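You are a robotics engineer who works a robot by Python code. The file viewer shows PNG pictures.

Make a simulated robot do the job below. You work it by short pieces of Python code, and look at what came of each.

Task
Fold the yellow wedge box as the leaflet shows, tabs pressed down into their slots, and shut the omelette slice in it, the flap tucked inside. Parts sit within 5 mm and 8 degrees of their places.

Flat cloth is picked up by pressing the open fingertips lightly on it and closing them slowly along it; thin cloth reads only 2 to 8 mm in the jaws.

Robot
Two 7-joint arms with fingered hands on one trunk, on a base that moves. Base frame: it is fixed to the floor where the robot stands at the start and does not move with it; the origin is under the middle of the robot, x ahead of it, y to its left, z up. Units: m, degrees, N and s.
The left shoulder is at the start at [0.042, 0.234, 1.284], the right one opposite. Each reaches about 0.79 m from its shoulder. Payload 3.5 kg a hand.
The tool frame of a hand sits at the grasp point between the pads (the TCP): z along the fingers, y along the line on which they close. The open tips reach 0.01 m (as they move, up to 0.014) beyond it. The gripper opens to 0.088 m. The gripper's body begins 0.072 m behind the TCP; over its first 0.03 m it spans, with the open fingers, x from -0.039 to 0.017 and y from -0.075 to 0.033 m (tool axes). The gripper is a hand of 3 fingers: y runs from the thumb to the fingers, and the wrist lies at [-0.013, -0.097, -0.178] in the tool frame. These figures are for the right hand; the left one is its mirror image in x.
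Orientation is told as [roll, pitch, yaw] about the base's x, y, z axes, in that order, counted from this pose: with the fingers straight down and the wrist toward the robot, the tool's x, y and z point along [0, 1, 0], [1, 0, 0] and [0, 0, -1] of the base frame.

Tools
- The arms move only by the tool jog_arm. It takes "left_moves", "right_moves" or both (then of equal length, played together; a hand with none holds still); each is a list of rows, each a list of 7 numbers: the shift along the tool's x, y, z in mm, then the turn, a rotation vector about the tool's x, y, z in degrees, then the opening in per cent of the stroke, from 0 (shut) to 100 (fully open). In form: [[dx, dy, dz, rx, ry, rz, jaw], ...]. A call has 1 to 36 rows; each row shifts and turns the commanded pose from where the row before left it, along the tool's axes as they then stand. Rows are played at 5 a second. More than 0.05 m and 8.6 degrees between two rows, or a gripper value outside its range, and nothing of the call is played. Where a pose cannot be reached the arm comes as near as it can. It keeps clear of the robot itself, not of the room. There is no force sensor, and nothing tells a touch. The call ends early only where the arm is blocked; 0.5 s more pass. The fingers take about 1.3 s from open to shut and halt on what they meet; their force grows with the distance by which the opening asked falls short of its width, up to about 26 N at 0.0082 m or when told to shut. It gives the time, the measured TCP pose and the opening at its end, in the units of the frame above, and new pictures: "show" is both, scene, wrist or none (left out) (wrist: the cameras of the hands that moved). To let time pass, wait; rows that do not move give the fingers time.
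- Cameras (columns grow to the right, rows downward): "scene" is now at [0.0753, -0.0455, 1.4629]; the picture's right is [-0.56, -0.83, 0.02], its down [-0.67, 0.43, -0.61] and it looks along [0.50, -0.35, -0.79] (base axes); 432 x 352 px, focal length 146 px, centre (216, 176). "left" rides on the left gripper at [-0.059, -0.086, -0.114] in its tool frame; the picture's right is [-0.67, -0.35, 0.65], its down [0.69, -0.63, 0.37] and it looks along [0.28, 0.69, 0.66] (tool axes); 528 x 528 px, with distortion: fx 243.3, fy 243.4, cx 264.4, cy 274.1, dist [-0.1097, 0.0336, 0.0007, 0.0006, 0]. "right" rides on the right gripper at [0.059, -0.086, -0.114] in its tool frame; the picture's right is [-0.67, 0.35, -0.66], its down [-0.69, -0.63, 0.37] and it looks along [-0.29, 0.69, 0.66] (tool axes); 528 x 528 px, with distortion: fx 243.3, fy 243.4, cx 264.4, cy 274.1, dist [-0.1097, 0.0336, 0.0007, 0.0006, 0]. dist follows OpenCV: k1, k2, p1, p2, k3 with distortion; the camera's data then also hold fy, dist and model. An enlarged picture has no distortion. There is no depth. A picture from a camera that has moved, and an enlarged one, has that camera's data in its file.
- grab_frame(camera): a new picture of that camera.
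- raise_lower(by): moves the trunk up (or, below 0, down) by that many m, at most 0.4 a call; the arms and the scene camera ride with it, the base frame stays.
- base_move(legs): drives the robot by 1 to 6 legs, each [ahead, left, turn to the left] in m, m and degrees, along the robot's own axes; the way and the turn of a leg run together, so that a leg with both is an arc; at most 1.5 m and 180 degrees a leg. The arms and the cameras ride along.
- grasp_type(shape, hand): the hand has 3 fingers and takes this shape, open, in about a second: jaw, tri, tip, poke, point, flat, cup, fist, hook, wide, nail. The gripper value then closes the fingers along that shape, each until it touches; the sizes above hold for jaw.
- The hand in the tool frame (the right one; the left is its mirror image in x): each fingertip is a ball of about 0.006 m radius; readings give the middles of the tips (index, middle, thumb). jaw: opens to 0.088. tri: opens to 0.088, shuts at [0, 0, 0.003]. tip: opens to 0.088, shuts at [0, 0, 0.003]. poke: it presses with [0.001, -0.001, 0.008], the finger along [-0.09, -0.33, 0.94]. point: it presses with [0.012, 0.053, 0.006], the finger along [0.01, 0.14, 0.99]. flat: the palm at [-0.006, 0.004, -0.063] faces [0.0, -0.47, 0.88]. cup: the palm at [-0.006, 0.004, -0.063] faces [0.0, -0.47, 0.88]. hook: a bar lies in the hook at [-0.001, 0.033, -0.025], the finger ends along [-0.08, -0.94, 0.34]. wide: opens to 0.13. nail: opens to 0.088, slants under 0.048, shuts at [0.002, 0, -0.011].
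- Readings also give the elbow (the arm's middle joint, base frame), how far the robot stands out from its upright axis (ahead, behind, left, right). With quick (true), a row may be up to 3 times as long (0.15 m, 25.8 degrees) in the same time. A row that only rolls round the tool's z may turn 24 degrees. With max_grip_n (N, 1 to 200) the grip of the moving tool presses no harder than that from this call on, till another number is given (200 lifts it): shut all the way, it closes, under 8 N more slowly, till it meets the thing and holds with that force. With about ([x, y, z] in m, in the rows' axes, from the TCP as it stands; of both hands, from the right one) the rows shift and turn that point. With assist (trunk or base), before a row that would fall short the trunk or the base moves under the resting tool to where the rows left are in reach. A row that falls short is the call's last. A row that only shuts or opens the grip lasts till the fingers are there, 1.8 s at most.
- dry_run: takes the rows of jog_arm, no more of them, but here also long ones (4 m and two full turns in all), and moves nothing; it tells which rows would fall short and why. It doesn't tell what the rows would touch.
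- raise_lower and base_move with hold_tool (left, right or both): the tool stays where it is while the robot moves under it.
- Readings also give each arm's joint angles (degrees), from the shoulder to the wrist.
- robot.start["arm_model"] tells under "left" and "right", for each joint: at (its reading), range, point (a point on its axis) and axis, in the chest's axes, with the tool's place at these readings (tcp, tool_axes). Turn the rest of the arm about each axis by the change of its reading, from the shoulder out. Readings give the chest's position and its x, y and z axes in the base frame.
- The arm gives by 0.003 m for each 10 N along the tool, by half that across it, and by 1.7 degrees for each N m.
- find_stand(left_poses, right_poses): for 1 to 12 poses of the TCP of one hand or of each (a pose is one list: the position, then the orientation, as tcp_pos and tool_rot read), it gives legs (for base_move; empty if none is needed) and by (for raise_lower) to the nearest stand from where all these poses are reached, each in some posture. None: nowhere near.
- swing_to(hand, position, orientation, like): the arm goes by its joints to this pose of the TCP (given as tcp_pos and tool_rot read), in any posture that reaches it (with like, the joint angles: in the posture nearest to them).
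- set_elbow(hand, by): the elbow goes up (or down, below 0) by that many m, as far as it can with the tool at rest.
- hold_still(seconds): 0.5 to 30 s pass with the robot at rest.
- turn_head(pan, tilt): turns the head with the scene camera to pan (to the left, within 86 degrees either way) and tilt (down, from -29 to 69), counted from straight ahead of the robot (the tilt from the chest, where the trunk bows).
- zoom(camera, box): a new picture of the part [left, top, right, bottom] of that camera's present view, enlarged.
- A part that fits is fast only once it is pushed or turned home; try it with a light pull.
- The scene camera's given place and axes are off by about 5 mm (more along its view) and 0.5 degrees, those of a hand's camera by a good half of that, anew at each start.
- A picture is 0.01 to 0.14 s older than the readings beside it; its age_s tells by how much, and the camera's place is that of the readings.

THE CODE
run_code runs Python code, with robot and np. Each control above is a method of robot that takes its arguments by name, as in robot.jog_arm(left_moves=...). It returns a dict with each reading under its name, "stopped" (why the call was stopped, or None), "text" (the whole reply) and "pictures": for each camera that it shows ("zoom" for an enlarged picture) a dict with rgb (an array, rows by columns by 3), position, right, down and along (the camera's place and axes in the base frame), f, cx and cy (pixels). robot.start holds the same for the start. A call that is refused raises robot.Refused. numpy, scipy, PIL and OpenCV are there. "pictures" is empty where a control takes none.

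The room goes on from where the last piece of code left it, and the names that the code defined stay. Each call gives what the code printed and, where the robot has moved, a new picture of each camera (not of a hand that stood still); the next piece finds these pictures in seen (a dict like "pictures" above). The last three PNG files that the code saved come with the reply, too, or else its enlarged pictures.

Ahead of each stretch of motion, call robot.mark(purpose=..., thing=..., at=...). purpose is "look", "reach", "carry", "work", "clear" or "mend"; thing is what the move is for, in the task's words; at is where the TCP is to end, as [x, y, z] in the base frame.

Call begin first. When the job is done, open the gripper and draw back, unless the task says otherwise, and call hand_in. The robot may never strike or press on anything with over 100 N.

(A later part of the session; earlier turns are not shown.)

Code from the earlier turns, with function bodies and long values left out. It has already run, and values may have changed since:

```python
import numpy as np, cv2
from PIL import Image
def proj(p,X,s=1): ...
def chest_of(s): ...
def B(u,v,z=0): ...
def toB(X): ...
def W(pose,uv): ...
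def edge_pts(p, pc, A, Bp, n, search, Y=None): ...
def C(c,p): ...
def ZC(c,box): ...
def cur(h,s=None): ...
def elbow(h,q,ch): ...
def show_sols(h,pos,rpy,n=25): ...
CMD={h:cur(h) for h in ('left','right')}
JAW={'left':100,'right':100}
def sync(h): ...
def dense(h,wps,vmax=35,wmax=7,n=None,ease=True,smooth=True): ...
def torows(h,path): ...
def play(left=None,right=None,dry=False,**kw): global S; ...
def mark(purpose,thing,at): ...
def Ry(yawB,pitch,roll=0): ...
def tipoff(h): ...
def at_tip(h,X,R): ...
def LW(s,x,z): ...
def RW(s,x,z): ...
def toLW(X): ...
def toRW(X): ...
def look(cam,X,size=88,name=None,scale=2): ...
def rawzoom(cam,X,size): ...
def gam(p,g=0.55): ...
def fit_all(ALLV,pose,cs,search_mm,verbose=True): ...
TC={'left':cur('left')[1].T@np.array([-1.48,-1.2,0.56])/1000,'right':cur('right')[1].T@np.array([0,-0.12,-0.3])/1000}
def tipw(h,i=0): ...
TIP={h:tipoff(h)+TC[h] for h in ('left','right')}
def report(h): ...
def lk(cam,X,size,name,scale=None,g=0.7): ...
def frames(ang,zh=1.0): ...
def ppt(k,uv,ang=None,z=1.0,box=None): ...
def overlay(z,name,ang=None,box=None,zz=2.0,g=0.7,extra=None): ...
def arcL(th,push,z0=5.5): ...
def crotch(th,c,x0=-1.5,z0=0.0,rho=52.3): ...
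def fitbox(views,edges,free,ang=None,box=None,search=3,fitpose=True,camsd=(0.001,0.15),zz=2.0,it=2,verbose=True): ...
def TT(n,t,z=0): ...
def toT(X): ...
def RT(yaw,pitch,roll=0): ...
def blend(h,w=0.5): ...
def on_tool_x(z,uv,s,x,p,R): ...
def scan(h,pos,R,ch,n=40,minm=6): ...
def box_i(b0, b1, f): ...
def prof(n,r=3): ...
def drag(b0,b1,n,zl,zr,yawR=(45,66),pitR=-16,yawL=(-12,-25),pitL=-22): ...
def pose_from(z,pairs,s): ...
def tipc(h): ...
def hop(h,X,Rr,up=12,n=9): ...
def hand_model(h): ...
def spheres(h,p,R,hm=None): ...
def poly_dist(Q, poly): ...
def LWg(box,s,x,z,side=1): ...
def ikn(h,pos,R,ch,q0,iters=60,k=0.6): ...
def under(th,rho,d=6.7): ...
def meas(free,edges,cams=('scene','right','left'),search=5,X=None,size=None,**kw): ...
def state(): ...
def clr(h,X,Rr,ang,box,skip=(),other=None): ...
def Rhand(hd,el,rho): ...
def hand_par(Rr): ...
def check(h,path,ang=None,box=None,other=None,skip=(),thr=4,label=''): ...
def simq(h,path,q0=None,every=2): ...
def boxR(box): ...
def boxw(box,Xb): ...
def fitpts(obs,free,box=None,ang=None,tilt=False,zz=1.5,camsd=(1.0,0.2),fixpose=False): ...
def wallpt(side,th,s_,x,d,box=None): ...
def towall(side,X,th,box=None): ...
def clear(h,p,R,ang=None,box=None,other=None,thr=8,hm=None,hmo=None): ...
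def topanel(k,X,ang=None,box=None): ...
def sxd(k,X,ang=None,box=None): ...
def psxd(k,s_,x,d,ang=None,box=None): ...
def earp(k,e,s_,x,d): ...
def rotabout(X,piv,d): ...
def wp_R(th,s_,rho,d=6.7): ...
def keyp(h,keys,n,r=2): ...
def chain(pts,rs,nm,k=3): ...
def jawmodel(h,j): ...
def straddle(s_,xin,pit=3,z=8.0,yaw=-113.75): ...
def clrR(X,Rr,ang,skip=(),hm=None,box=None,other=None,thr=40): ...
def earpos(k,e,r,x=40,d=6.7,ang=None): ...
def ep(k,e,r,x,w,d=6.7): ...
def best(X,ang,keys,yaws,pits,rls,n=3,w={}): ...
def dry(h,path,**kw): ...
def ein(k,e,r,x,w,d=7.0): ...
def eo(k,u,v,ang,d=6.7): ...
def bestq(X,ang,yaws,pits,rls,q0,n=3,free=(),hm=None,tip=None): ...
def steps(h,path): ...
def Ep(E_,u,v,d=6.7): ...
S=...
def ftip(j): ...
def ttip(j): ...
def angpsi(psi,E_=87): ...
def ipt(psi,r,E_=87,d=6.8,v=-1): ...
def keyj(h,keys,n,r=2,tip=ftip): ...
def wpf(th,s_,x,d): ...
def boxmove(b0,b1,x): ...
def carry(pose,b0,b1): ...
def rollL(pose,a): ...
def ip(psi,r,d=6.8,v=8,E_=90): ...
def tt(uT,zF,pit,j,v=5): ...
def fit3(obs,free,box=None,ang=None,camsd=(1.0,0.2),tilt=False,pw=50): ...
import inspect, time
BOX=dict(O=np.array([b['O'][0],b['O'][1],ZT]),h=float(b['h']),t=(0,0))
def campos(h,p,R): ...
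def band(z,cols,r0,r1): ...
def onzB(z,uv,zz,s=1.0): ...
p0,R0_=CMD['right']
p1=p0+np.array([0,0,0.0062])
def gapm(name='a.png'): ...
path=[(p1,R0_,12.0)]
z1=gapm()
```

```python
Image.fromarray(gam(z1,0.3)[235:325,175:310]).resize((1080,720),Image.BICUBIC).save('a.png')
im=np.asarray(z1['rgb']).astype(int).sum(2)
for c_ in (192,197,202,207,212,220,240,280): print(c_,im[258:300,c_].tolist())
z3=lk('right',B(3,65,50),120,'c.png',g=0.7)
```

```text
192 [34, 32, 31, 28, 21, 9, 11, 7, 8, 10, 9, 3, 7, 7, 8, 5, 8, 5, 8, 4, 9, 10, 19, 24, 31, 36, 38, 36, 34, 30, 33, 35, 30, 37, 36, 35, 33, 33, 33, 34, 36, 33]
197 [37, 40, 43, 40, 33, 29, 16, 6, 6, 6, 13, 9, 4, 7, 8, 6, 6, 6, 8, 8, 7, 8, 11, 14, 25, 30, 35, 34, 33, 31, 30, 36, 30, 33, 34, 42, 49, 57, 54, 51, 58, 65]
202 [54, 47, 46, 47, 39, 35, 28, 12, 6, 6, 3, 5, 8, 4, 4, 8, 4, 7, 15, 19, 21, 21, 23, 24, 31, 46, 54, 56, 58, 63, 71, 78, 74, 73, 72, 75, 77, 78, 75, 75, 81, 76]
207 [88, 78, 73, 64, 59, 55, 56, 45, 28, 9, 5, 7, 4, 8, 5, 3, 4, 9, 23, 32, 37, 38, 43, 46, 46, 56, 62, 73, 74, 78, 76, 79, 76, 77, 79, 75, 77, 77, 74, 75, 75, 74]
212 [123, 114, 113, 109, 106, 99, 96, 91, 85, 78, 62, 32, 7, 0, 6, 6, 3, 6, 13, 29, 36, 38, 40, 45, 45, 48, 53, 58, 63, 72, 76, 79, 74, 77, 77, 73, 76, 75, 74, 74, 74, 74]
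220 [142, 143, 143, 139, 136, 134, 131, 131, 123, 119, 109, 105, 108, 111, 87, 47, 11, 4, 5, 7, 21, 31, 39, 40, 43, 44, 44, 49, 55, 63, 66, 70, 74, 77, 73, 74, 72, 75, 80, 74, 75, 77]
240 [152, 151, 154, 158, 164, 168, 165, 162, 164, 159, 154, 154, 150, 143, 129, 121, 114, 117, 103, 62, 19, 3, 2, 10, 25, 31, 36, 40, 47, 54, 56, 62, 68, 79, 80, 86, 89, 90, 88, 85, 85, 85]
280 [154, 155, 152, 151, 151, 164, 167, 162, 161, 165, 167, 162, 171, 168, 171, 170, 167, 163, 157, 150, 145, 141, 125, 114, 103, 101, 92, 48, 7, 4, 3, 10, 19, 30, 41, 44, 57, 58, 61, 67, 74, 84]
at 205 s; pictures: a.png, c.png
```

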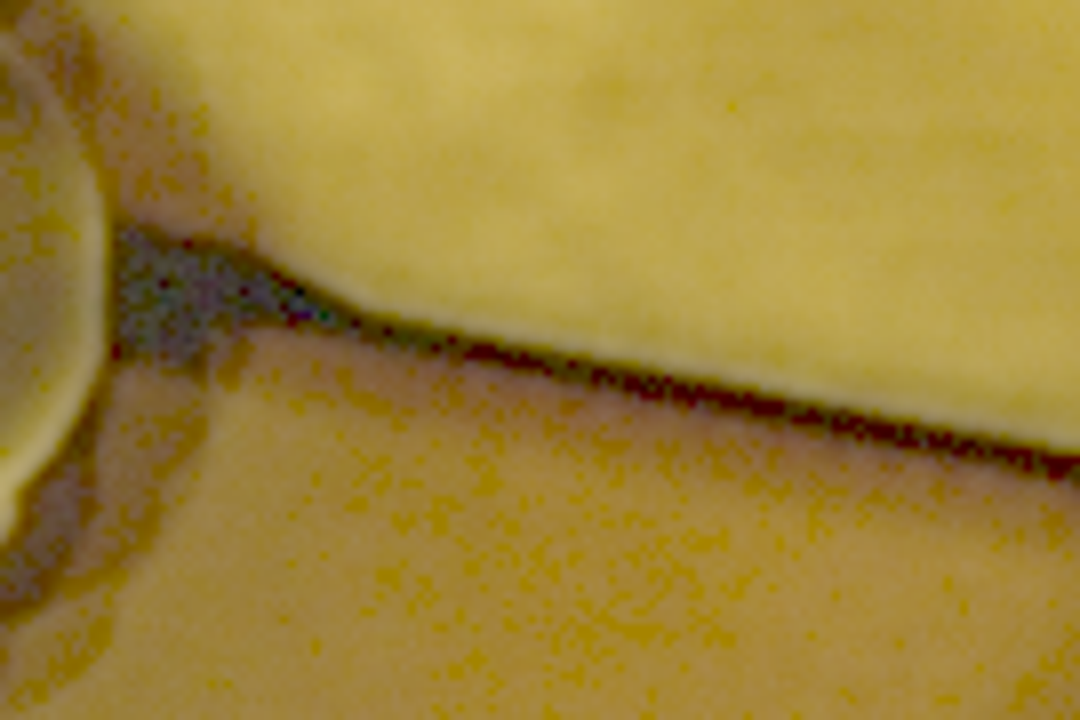

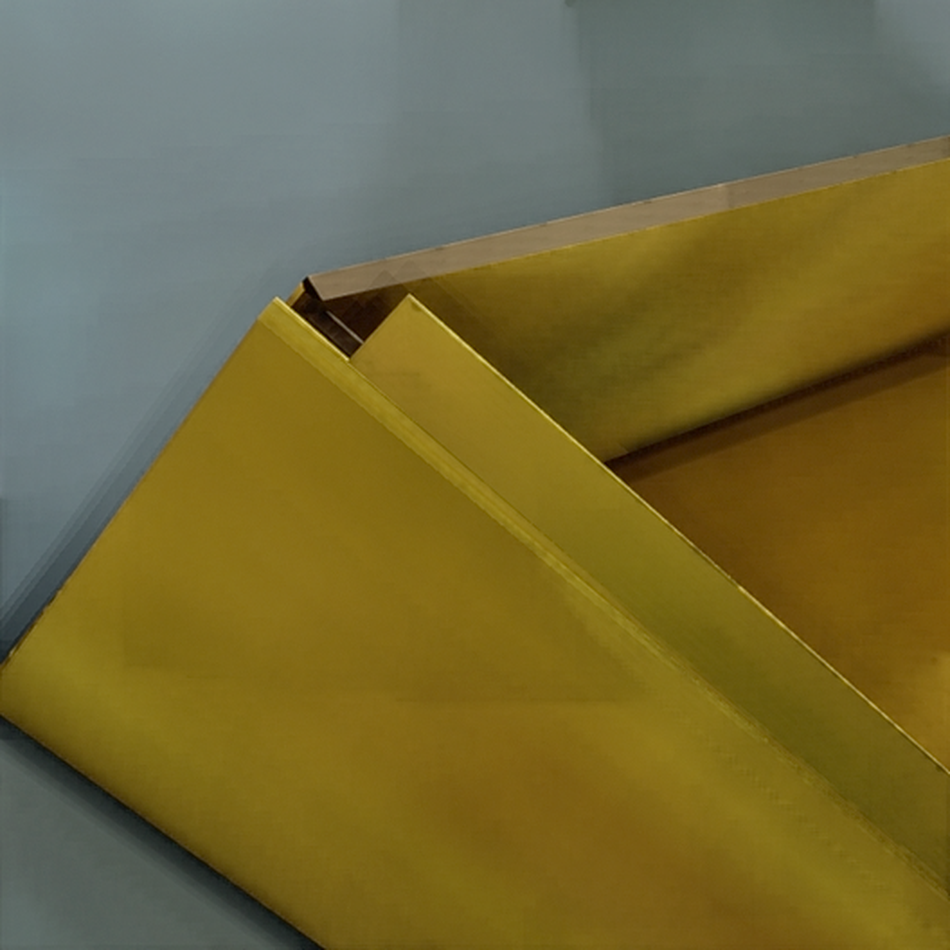

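```python
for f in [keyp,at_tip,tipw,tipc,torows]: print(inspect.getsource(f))
print('strip',[onzB(z1,uv,56.4,1.8).round(1) for uv in [(500,91),(500,186),(897,214),(941,128)]])
print('strip R cam',[onzB(z3,uv,56.4,1.8).round(1) for uv in [(410,294),(350,358),(280,297),(900,728),(900,842)]])
for yaw,pit,rol,v in [(-117,-19,0,50),(-110,-22,0,52),(-120,-22,0,55),(-130,-20,0,55),(-100,-22,0,55)]:
    R_=Ry(yaw,pit,rol); p_=at_tip('left',B(7.5,v,60),R_)
    print(yaw,pit,v,toB(campos('left',p_,R_)).round(0),clear('left',p_,R_,other=cur('right'),hmo=jawmodel('right',16),thr=8),ikn('left',p_,R_,chest_of(S),S['left_joint angles']))
```

```text
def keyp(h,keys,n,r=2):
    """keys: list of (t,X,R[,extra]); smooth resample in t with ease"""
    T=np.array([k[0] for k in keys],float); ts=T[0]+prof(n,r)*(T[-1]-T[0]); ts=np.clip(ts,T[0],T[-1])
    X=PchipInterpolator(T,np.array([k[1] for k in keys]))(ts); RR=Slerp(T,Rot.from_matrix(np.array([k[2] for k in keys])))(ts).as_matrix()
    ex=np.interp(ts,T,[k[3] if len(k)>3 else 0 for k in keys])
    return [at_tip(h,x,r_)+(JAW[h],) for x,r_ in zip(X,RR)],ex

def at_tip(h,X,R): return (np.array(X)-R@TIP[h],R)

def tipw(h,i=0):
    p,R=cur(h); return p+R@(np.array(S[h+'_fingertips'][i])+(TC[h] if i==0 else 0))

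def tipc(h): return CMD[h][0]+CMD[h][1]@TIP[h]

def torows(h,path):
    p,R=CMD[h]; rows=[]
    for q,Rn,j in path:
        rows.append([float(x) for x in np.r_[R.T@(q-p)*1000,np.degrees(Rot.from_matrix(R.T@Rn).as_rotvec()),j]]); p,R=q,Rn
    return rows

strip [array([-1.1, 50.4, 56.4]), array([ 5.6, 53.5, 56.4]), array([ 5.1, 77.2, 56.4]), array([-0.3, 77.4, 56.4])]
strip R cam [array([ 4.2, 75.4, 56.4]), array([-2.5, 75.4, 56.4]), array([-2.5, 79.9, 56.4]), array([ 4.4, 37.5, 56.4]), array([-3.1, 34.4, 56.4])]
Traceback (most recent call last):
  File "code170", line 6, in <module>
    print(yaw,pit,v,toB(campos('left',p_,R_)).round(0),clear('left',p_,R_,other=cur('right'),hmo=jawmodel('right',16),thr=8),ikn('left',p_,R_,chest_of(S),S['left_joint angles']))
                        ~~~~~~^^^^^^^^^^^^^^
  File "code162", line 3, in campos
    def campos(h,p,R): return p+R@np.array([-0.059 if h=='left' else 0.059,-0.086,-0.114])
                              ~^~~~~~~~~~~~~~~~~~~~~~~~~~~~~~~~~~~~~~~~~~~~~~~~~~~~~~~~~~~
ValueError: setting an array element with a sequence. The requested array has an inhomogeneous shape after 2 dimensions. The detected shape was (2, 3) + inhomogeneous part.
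at 205 s; pictures: none, as the robot has not moved
```

```python
print(TIP,TC)
for yaw,pit,rol,v in [(-117,-19,0,50),(-110,-22,0,52),(-120,-22,0,55),(-130,-20,0,55),(-100,-22,0,55)]:
    R_=Ry(yaw,pit,rol); p_=at_tip('left',B(7.5,v,60),R_)[0]
    q,e,m=ikn('left',p_,R_,chest_of(S),S['left_joint angles'])
    print(yaw,pit,v,toB(campos('left',p_,R_)).round(0),clear('left',p_,R_,other=cur('right'),hmo=jawmodel('right',16),thr=8),q.round(0),round(e,4),round(m), (boxR(BOX).T@R_@np.array([0.09,-0.33,0.94])).round(2))
```

```text
{'left': array([-0.0025, -0.0028,  0.0028]), 'right': array([ 0.0018, -0.001 ,  0.0025])} {'left': array([-0.0001, -0.002 ,  0.0003]), 'right': array([-0.0001, -0.0001,  0.0003])}
-117 -19 50 [ 10. 180. 143.] {'ball-eL': 7.5, 'ball-E': 2.5, 'nail-E': 3.1, 'index-E': 5.1, 'ball-S': -1.6, 'nail-S': -0.3, 'index-S': 2.4, 'ball-I': -1.0, 'nail-I': 0.7, 'index-I': 3.3, 'middle-other palm': -3.4} [ 101.   56. -104.   91.  -31.   62.   62.] 0.0 43 [ 0.08 -0.04 -1.  ]
-110 -22 52 [ -4. 185. 137.] {'ball-eL': 7.5, 'ball-E': 2.6, 'nail-E': 4.1, 'index-E': 5.2, 'ball-S': -1.5, 'nail-S': 0.1, 'index-S': 2.4, 'ball-I': -1.0, 'nail-I': 1.1, 'index-I': 3.3, 'middle-other palm': -0.1} [  99.   59. -103.   95.  -25.   55.   64.] 0.0 44 [ 0.07 -0.07 -1.  ]
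-120 -22 55 [ 19. 188. 137.] {'ball-eL': 7.2, 'ball-E': 2.5, 'nail-E': 3.0, 'index-E': 5.2, 'ball-S': -1.6, 'nail-S': 0.1, 'index-S': 2.4, 'ball-I': -1.0, 'nail-I': 1.1, 'index-I': 3.3, 'middle-other palm': 2.9} [  99.   55. -103.   88.  -31.   69.   56.] 0.0 44 [ 0.05 -0.08 -1.  ]
-130 -20 55 [ 40. 182. 141.] {'ball-eL': 7.1, 'nail-eL': 8.0, 'ball-E': 2.4, 'nail-E': 1.9, 'index-E': 5.1, 'ball-S': -1.7, 'nail-S': -0.2, 'index-S': 2.4, 'ball-I': -1.1, 'nail-I': 1.1, 'index-I': 3.3, 'middle-other palm': 2.7} [ 101.   50. -103.   82.  -38.   80.   49.] 0.0 44 [ 0.06 -0.07 -1.  ]
-100 -22 55 [-27. 184. 137.] {'ball-eL': 7.4, 'ball-E': 2.7, 'nail-E': 5.4, 'index-E': 5.3, 'ball-S': -1.4, 'nail-S': 0.8, 'index-S': 2.5, 'ball-I': -0.9, 'nail-I': 1.2, 'index-I': 3.3, 'middle-other palm': 3.6} [  99.   64. -103.  102.  -21.   42.   71.] 0.0 42 [ 0.08 -0.06 -1.  ]
at 205 s; pictures: none, as the robot has not moved
```

```python
Rp=Ry(-120,-28); Xh=B(6.5+2.5,62,68)
mark('reach','strip over the tabs',at_tip('left',Xh,Rp)[0])
S=robot.grasp_type(shape='poke',hand='left'); JAW['left']=100.0
print(S['left_opening'],S['left_fingertips'])
X0=tipc('left'); u0=toB(X0)
path,_=keyp('left',[(0,X0,CMD['left'][1]),(0.55,B(42,58,77),Ry(-119,-18)),(1,Xh,Rp)],8,r=2)
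for w in path: print(toB(w[0]).round(0),clear('left',w[0],w[1],other=cur('right'),hmo=jawmodel('right',16),thr=4))
print(steps('left',path),dry('left',path))
```

```text
0.0 [[-0.0017, 0.003, 0.0037], [0.0071, -0.0026, -0.0369], [-0.0107, 0.0005, -0.0311]]
[78. 38. 75.] {}
[71. 43. 78.] {}
[59. 50. 80.] {'middle-other palm': 25.6}
[47. 54. 80.] {'middle-other palm': 21.2}
[35. 57. 80.] {'middle-other palm': 18.1}
[23. 59. 77.] {'middle-other palm': 16.0}
[15. 60. 74.] {'middle-other palm': 15.4}
[11. 60. 72.] {'middle-other palm': 15.3}
(np.float64(13.6), np.float64(4.6)) every row is in reach
at 207 s; pictures: scene, left
```

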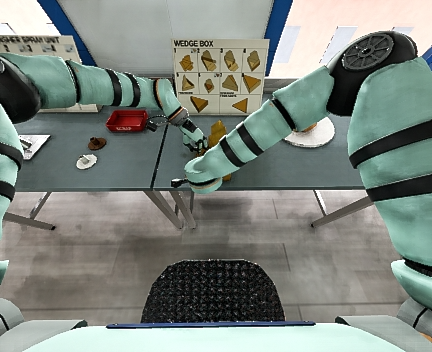

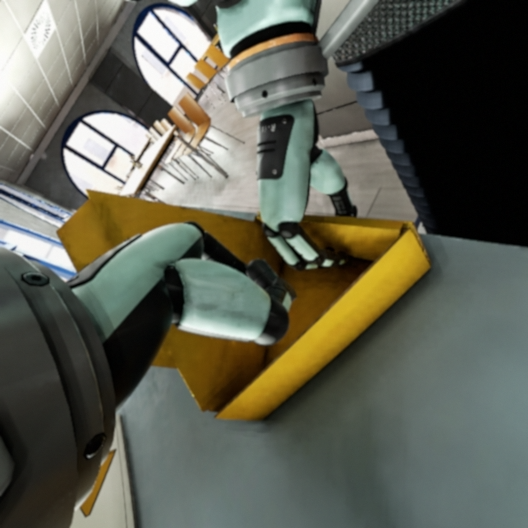

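```python
play(left=path)
z3=lk('right',B(3,62,58),120,'c.png',g=0.7); z1=lk('left',B(5,55,56),100,'a.png',g=0.6)
print(toB(tipw('left')), proj(z1,tipw('left'),1.8), proj(z3,tipw('left'),1.8))
```

```text
t=209.4 left: tcpB [ 7.9 58.5 72.3] err [-2.8 -1.2  0.5] roterr [-0.1 -0.1  0.1] tipB [ 5.7 59.8 68.5] tips [[-2.4, 0.2, 3.1], [8.5, -3.6, -40.8], [-5.7, -3.0, -33.9]] open 0.0
    q [100.4, 55.7, -106.9, 85.8, -22.9, 73.9, 46.2] elbow [0.2572, 0.1764, 1.1256]
[ 5.6596 59.7567 68.4697] [[364.9021 387.0598]] [[644.3174 394.1321]]
at 209 s; pictures: scene, left, c.png, a.png
```

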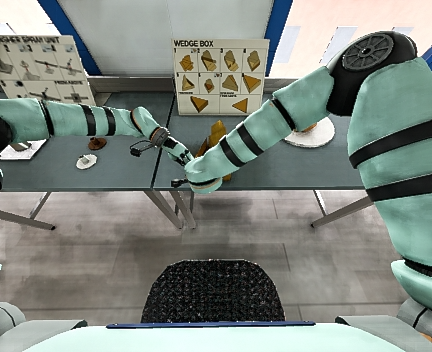

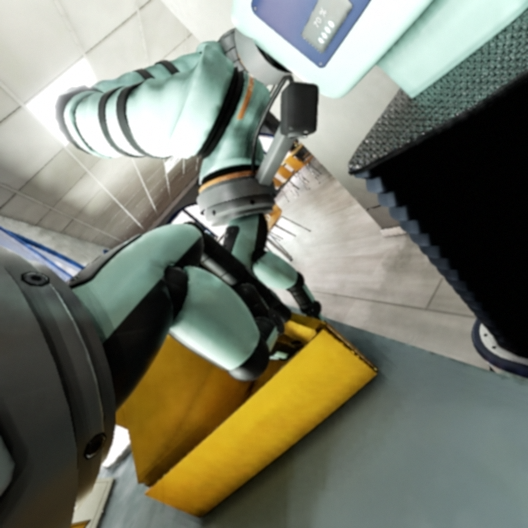

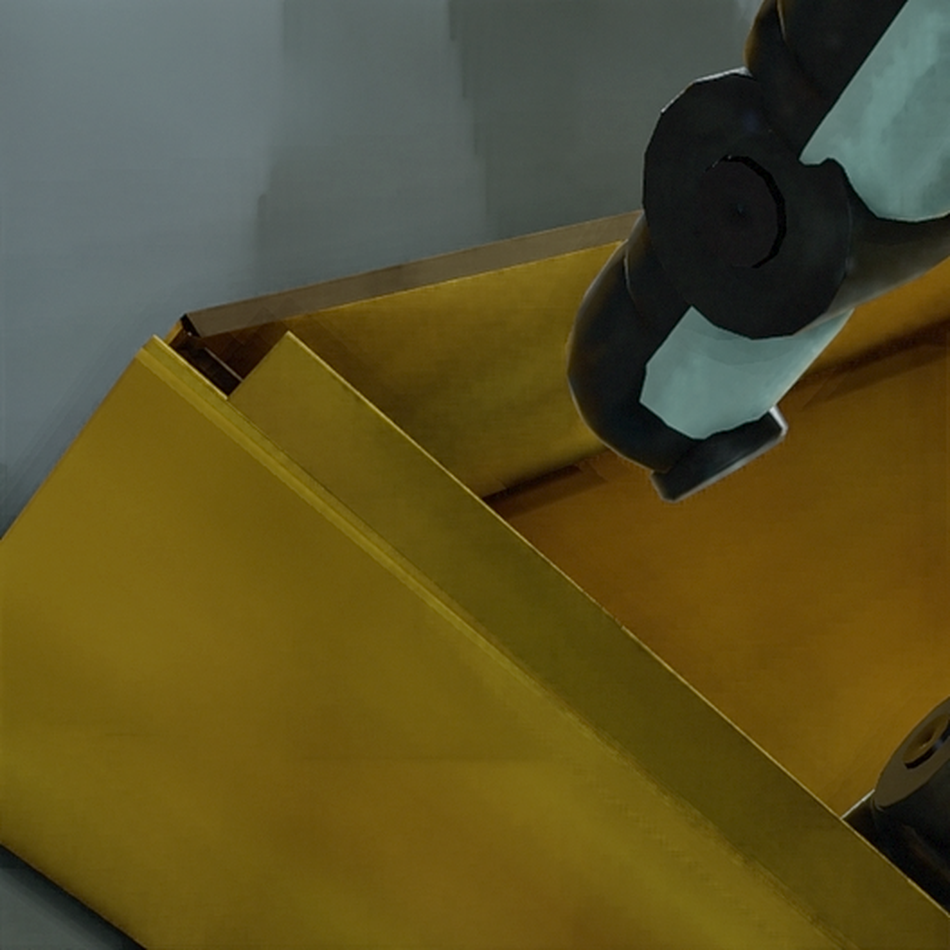

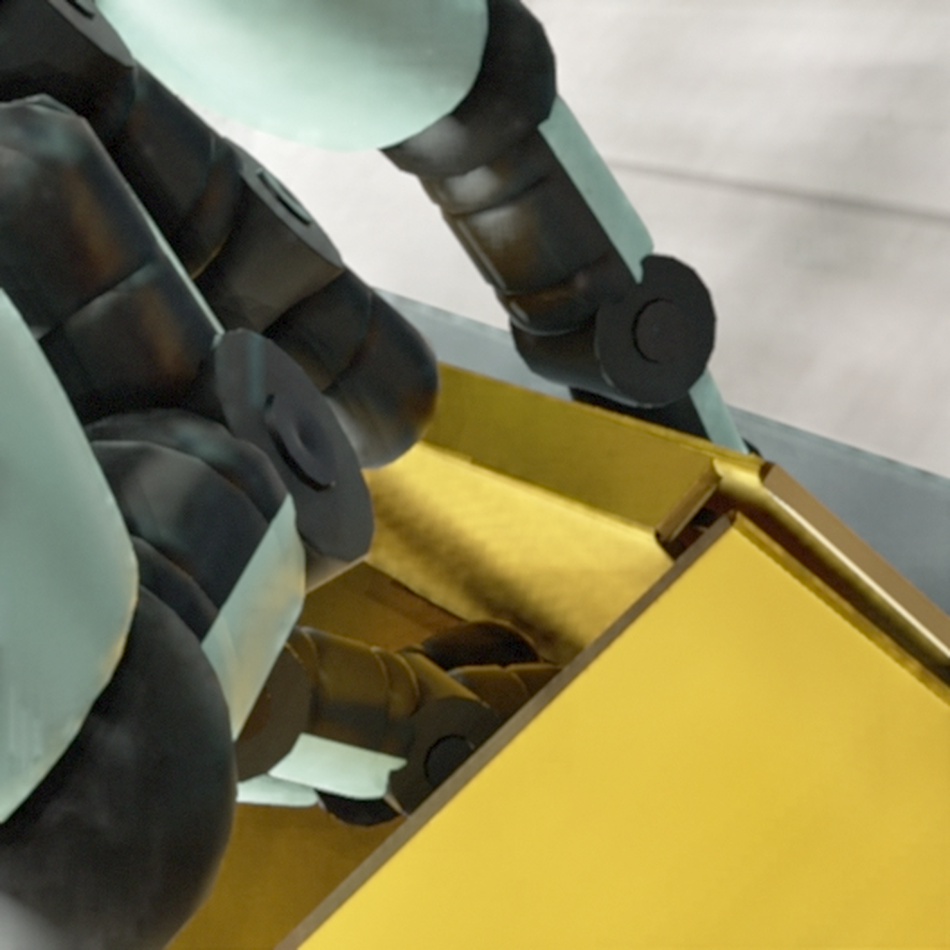

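```python
zs0=z1; zr0=z3
path=[at_tip('left',B(9.5,62,zz),Rp)+(100.0,) for zz in (65,62,59.5,57.5,55.5,54)]
mark('work','tabs pressed down into their slots',path[-1][0])
play(left=path); report('right')
z3=lk('right',B(3,62,58),120,'c.png',g=0.7); z1=lk('left',B(5,55,56),100,'a.png',g=0.6)
```

```text
t=210.8 left: tcpB [ 8.1 59.8 61.1] err [-3.1  0.   3.3] roterr [-0.1 -0.   0.1] tipB [ 5.8 61.  57.3] tips [[-2.4, 0.2, 3.1], [8.5, -3.6, -40.8], [-5.7, -3.0, -33.9]] open 0.0
    q [98.9, 54.7, -106.8, 84.3, -23.1, 74.2, 45.2] elbow [0.2537, 0.174, 1.1183]
t=210.8 right: tcpB [ 1.6  9.8 15. ] err [ 0.8 -1.6 -0.7] roterr [ 0.4  0.1 -0.1] tipB [14.6 13.9 11.8] tips [[5.5, 12.7, 2.9], [-8.5, 13.5, 3.4], [-0.4, -13.3, 2.9]] open 0.0135
    q [120.6, 23.4, -112.9, 110.7, -144.0, 78.7, -72.3] elbow [0.1599, -0.3909, 1.1875]
at 211 s; pictures: scene, left, c.png, a.png
```

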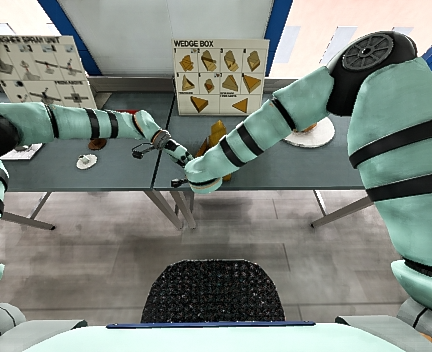

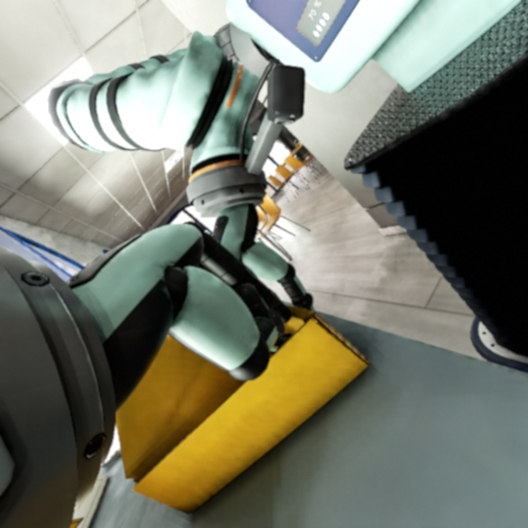

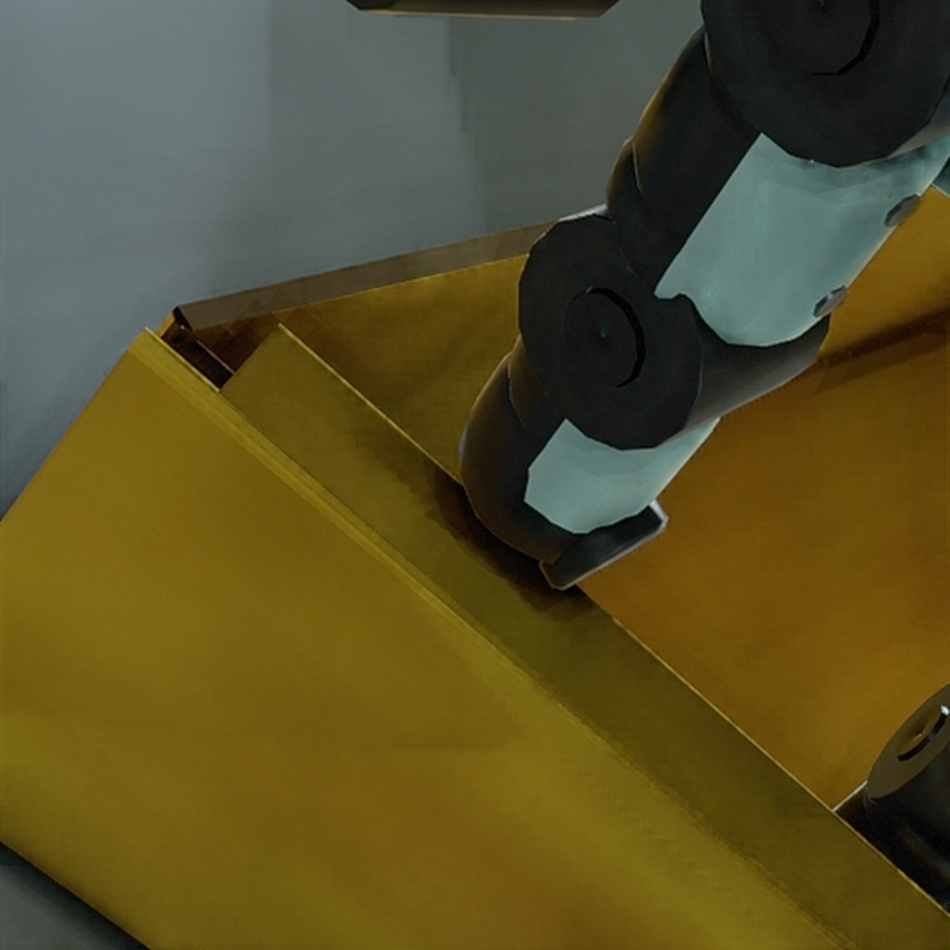

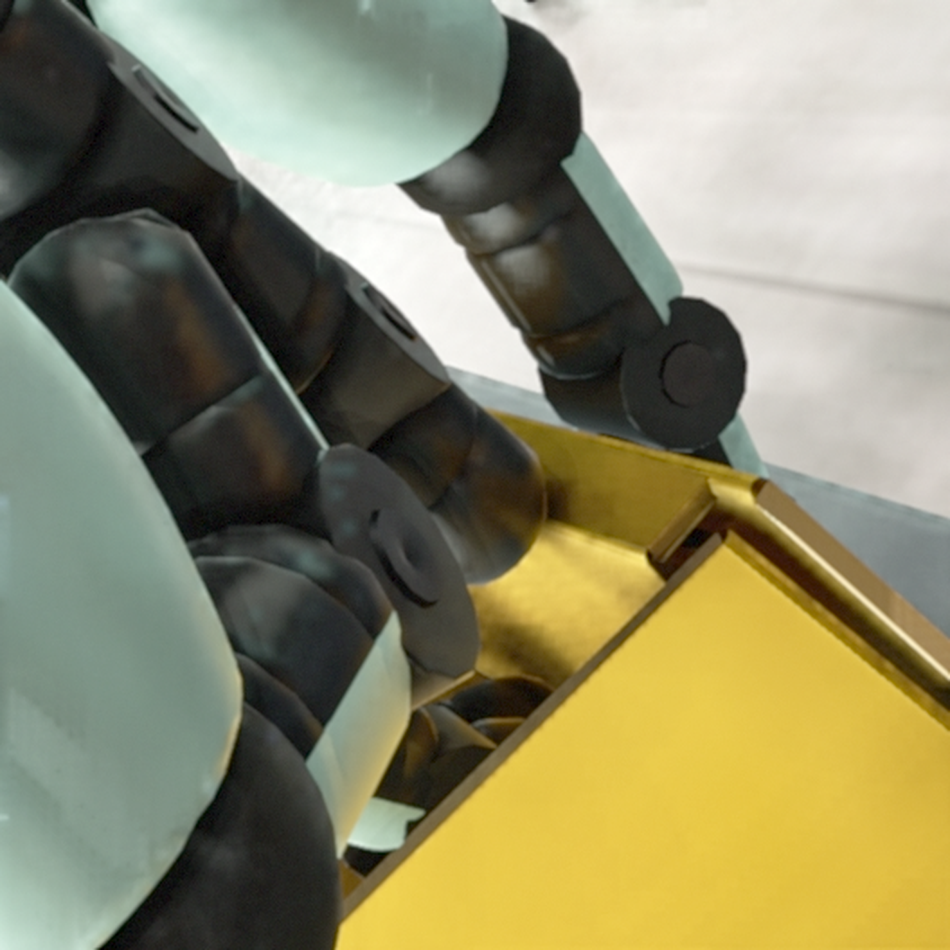

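```python
zr1=z3; zs1=z1
path=[at_tip('left',B(9.3,62,zz),Rp)+(100.0,) for zz in (52.5,51,49.5)]
play(left=path); report('right')
z3=lk('right',B(3,62,58),120,'c.png',g=0.7); z1=lk('left',B(5,55,56),100,'a.png',g=0.6)
```

```text
t=211.6 left: tcpB [ 8.9 59.4 59.9] err [-2.  -0.3  6.6] roterr [-0.3  0.1  0.1] tipB [ 7.1 60.1 56.1] tips [[-1.8, 0.5, 3.2], [8.5, -3.6, -40.8], [-5.7, -3.0, -33.9]] open 0.0
    q [98.7, 54.5, -106.7, 84.0, -23.1, 74.4, 44.9] elbow [0.2561, 0.1754, 1.1189]
t=211.6 right: tcpB [ 1.4 10.  14.8] err [ 0.7 -1.4 -0.9] roterr [ 0.4  0.1 -0.1] tipB [14.5 14.1 11.6] tips [[5.5, 12.7, 2.9], [-8.5, 13.5, 3.4], [-0.4, -13.3, 2.9]] open 0.0135
    q [120.5, 23.4, -113.0, 110.6, -144.0, 78.6, -72.4] elbow [0.162, -0.3913, 1.1828]
at 212 s; pictures: scene, c.png, a.png
```

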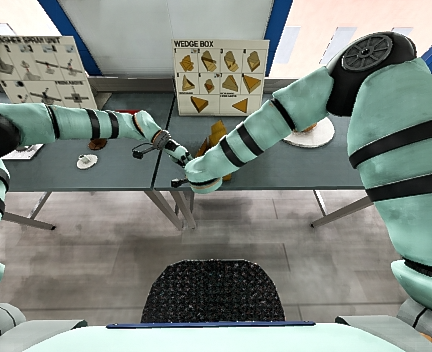

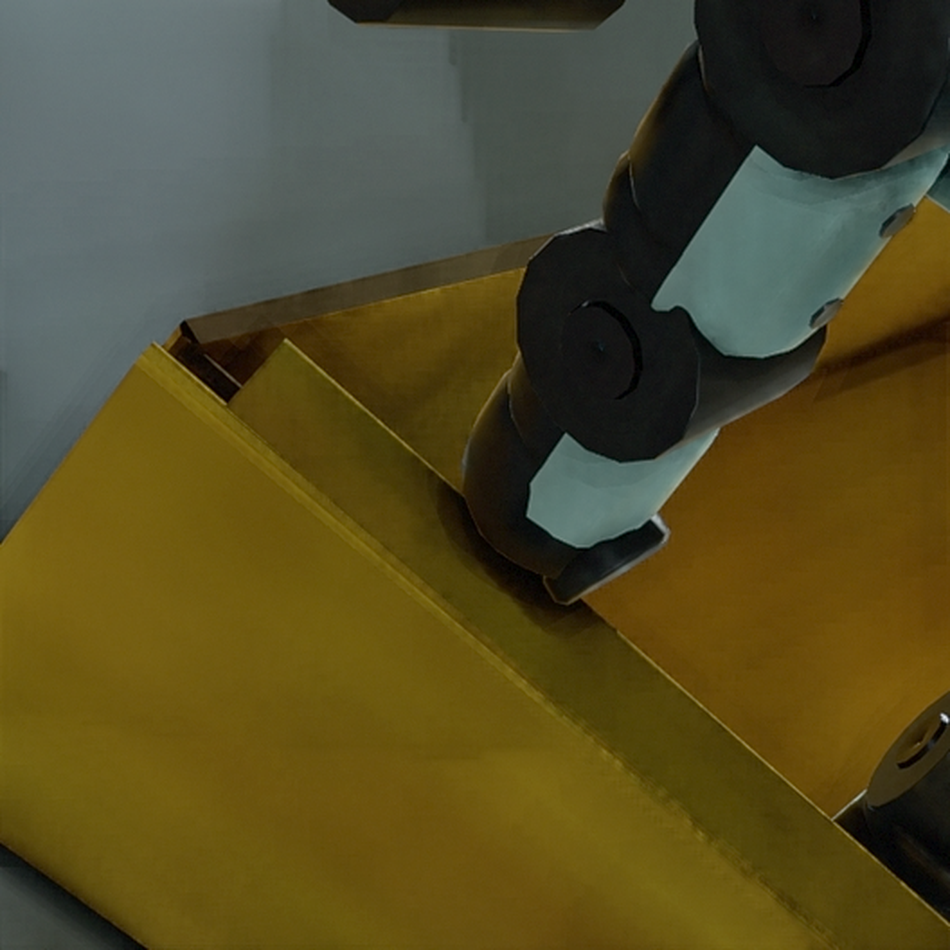

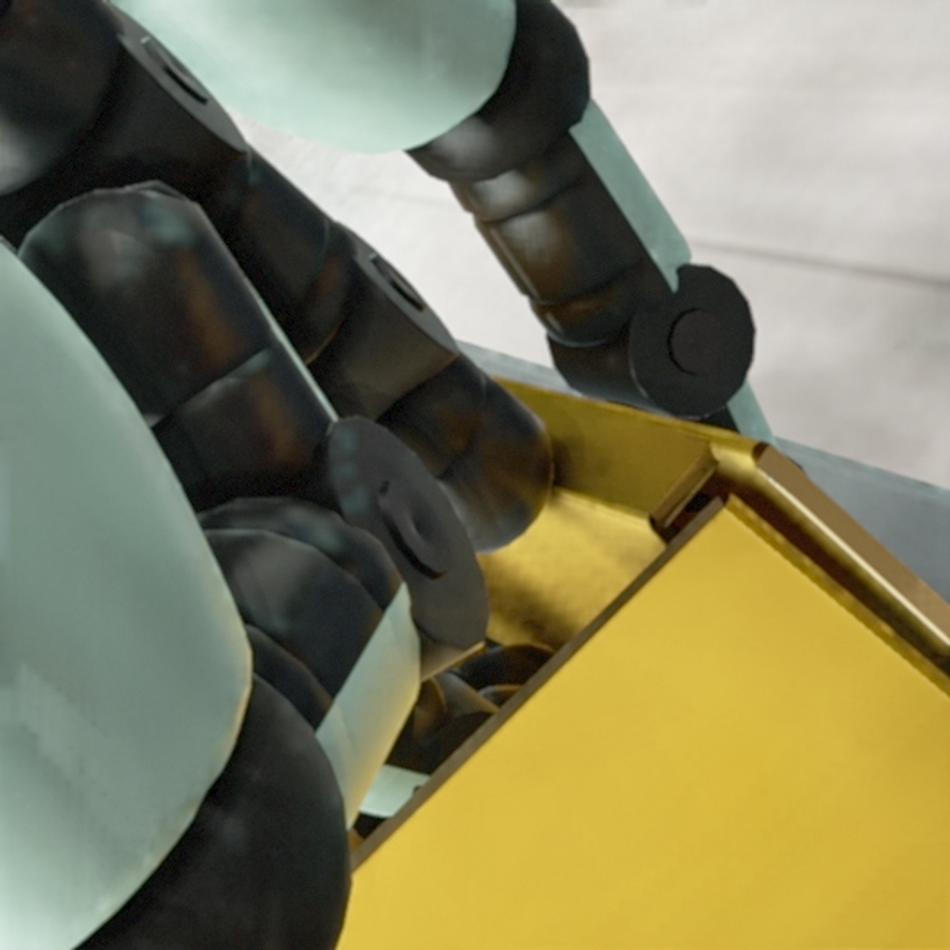

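```python
X0=tipc('left')
Rv=Ry(-122,-3); Xv=B(84,36,72)
path,_=keyp('left',[(0,X0,Rp),(0.3,B(11,62,68),Rp),(0.65,B(45,55,77),Ry(-121,-15)),(1,Xv,Rv)],10,r=2)
print([clear('left',w[0],w[1],other=cur('right'),hmo=jawmodel('right',16),thr=-5) for w in path])
print(steps('left',path),dry('left',path))
mark('clear','strip over the tabs',path[-1][0])
play(left=path); report('right')
z1=gapm(); print(toB(z1['position'])); z2=lk('left',B(20,0,20),300,'b.png',g=0.6)
Image.fromarray(gam(z1,0.3)[215:335,150:330]).resize((1080,720),Image.BICUBIC).save('c.png')
```

```text
[{'middle-other palm': 10.9}, {'middle-other palm': 11.9}, {'middle-other palm': 14.3}, {'middle-other palm': 14.4}, {'middle-other palm': 13.8}, {'middle-other palm': 16.7}, {'middle-other palm': 21.3}, {'middle-other palm': 29.1}, {}, {}]
(np.float64(15.8), np.float64(4.7)) every row is in reach
t=214.6 left: tcpB [81.6 32.8 75.2] err [-3.2  0.3  0.3] roterr [-0.2 -0.1  0.1] tipB [80.6 34.9 71.6] tips [[-1.8, 0.5, 3.2], [8.5, -3.6, -40.8], [-5.7, -3.0, -33.9]] open 0.0
    q [113.2, 39.9, -115.6, 69.3, -34.4, 74.0, 58.3] elbow [0.2623, 0.0821, 1.1668]
t=214.6 right: tcpB [ 2.   9.4 14.8] err [ 1.3 -2.  -0.9] roterr [ 0.4  0.1 -0.1] tipB [15.1 13.5 11.6] tips [[5.5, 12.7, 2.9], [-8.5, 13.5, 3.4], [-0.4, -13.3, 2.9]] open 0.0135
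    q [120.4, 23.3, -113.0, 110.6, -144.1, 78.7, -72.2] elbow [0.1624, -0.3916, 1.1857]
[ 4.99 28.19  2.  ] [ 7.41 29.08  2.  ] [4, 160, 96]
[ 5.01 32.21  2.  ] [ 7.32 33.04  2.  ] [4, 172, 104]
[ 4.94 36.09  2.  ] [ 7.3  36.92  2.  ] [4, 145, 70]
[ 82.6852 138.3096 184.6222]
at 215 s; pictures: scene, left, a.png, b.png, c.png
```

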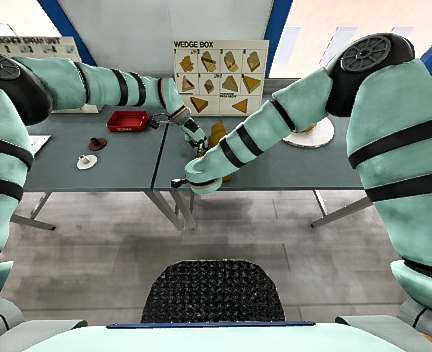

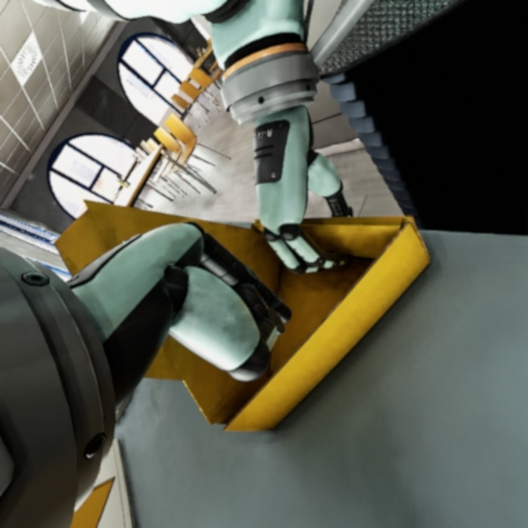

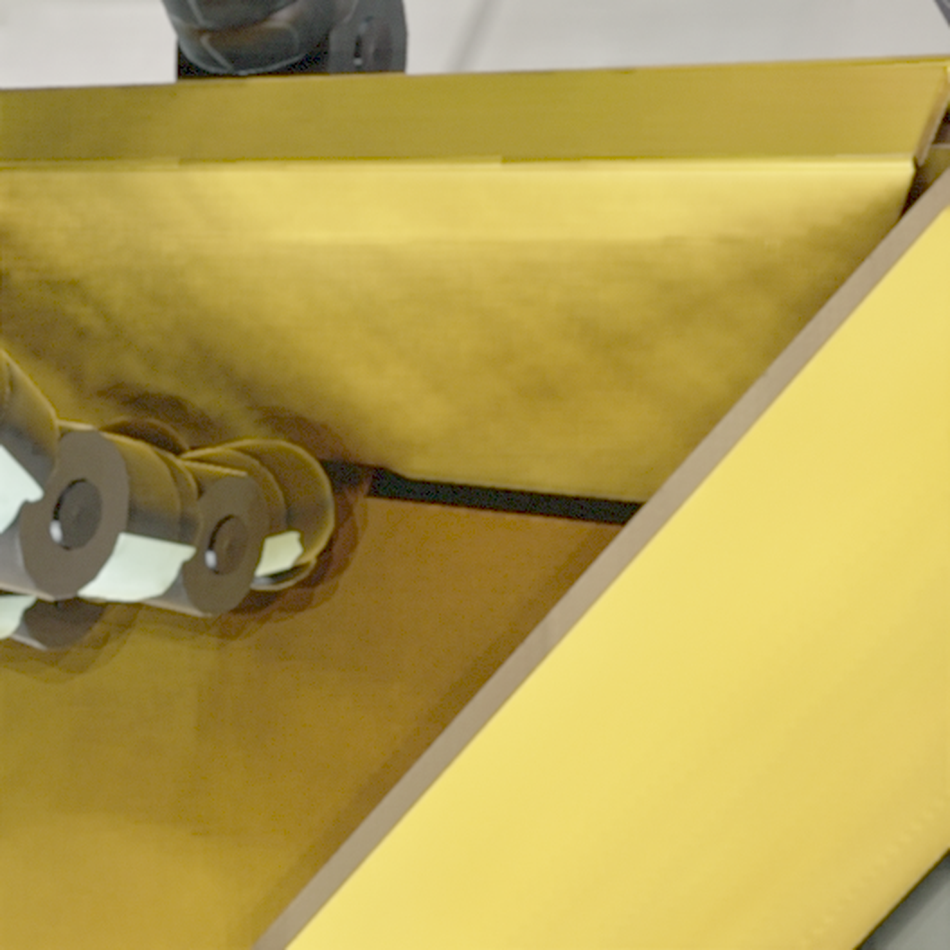

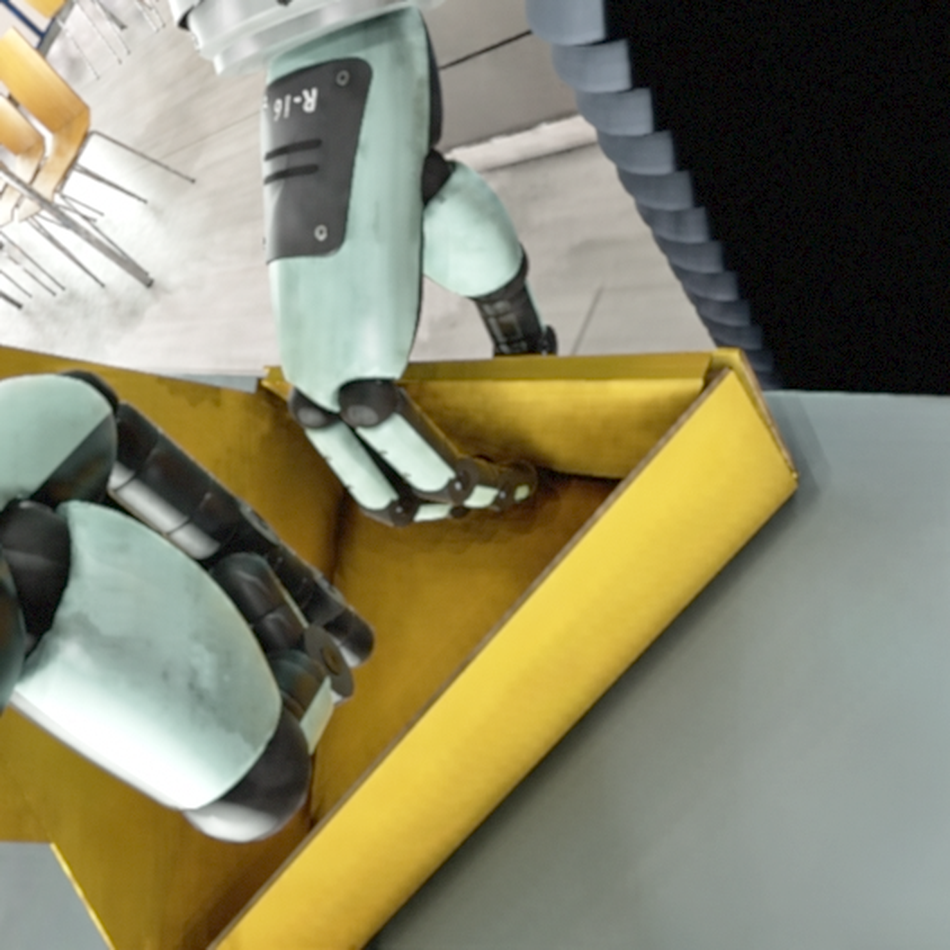

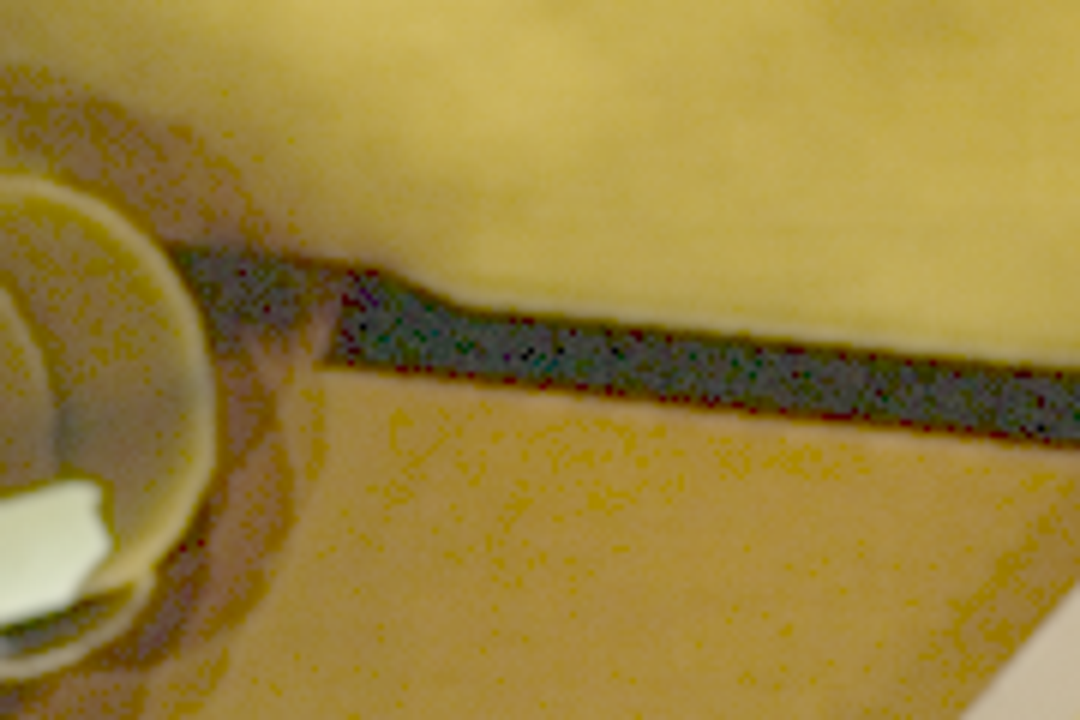

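```python
zA=lk('left',B(0,70,28),110,'a.png',g=0.6); zB=lk('right',B(0,75,28),170,'b.png',g=0.6)
print(toB(zA['position']),toB(zB['position']))
```

```text
[ 82.6852 138.3096 184.6222] [-76.4643  73.2263 131.4822]
at 215 s; pictures: a.png, b.png
```

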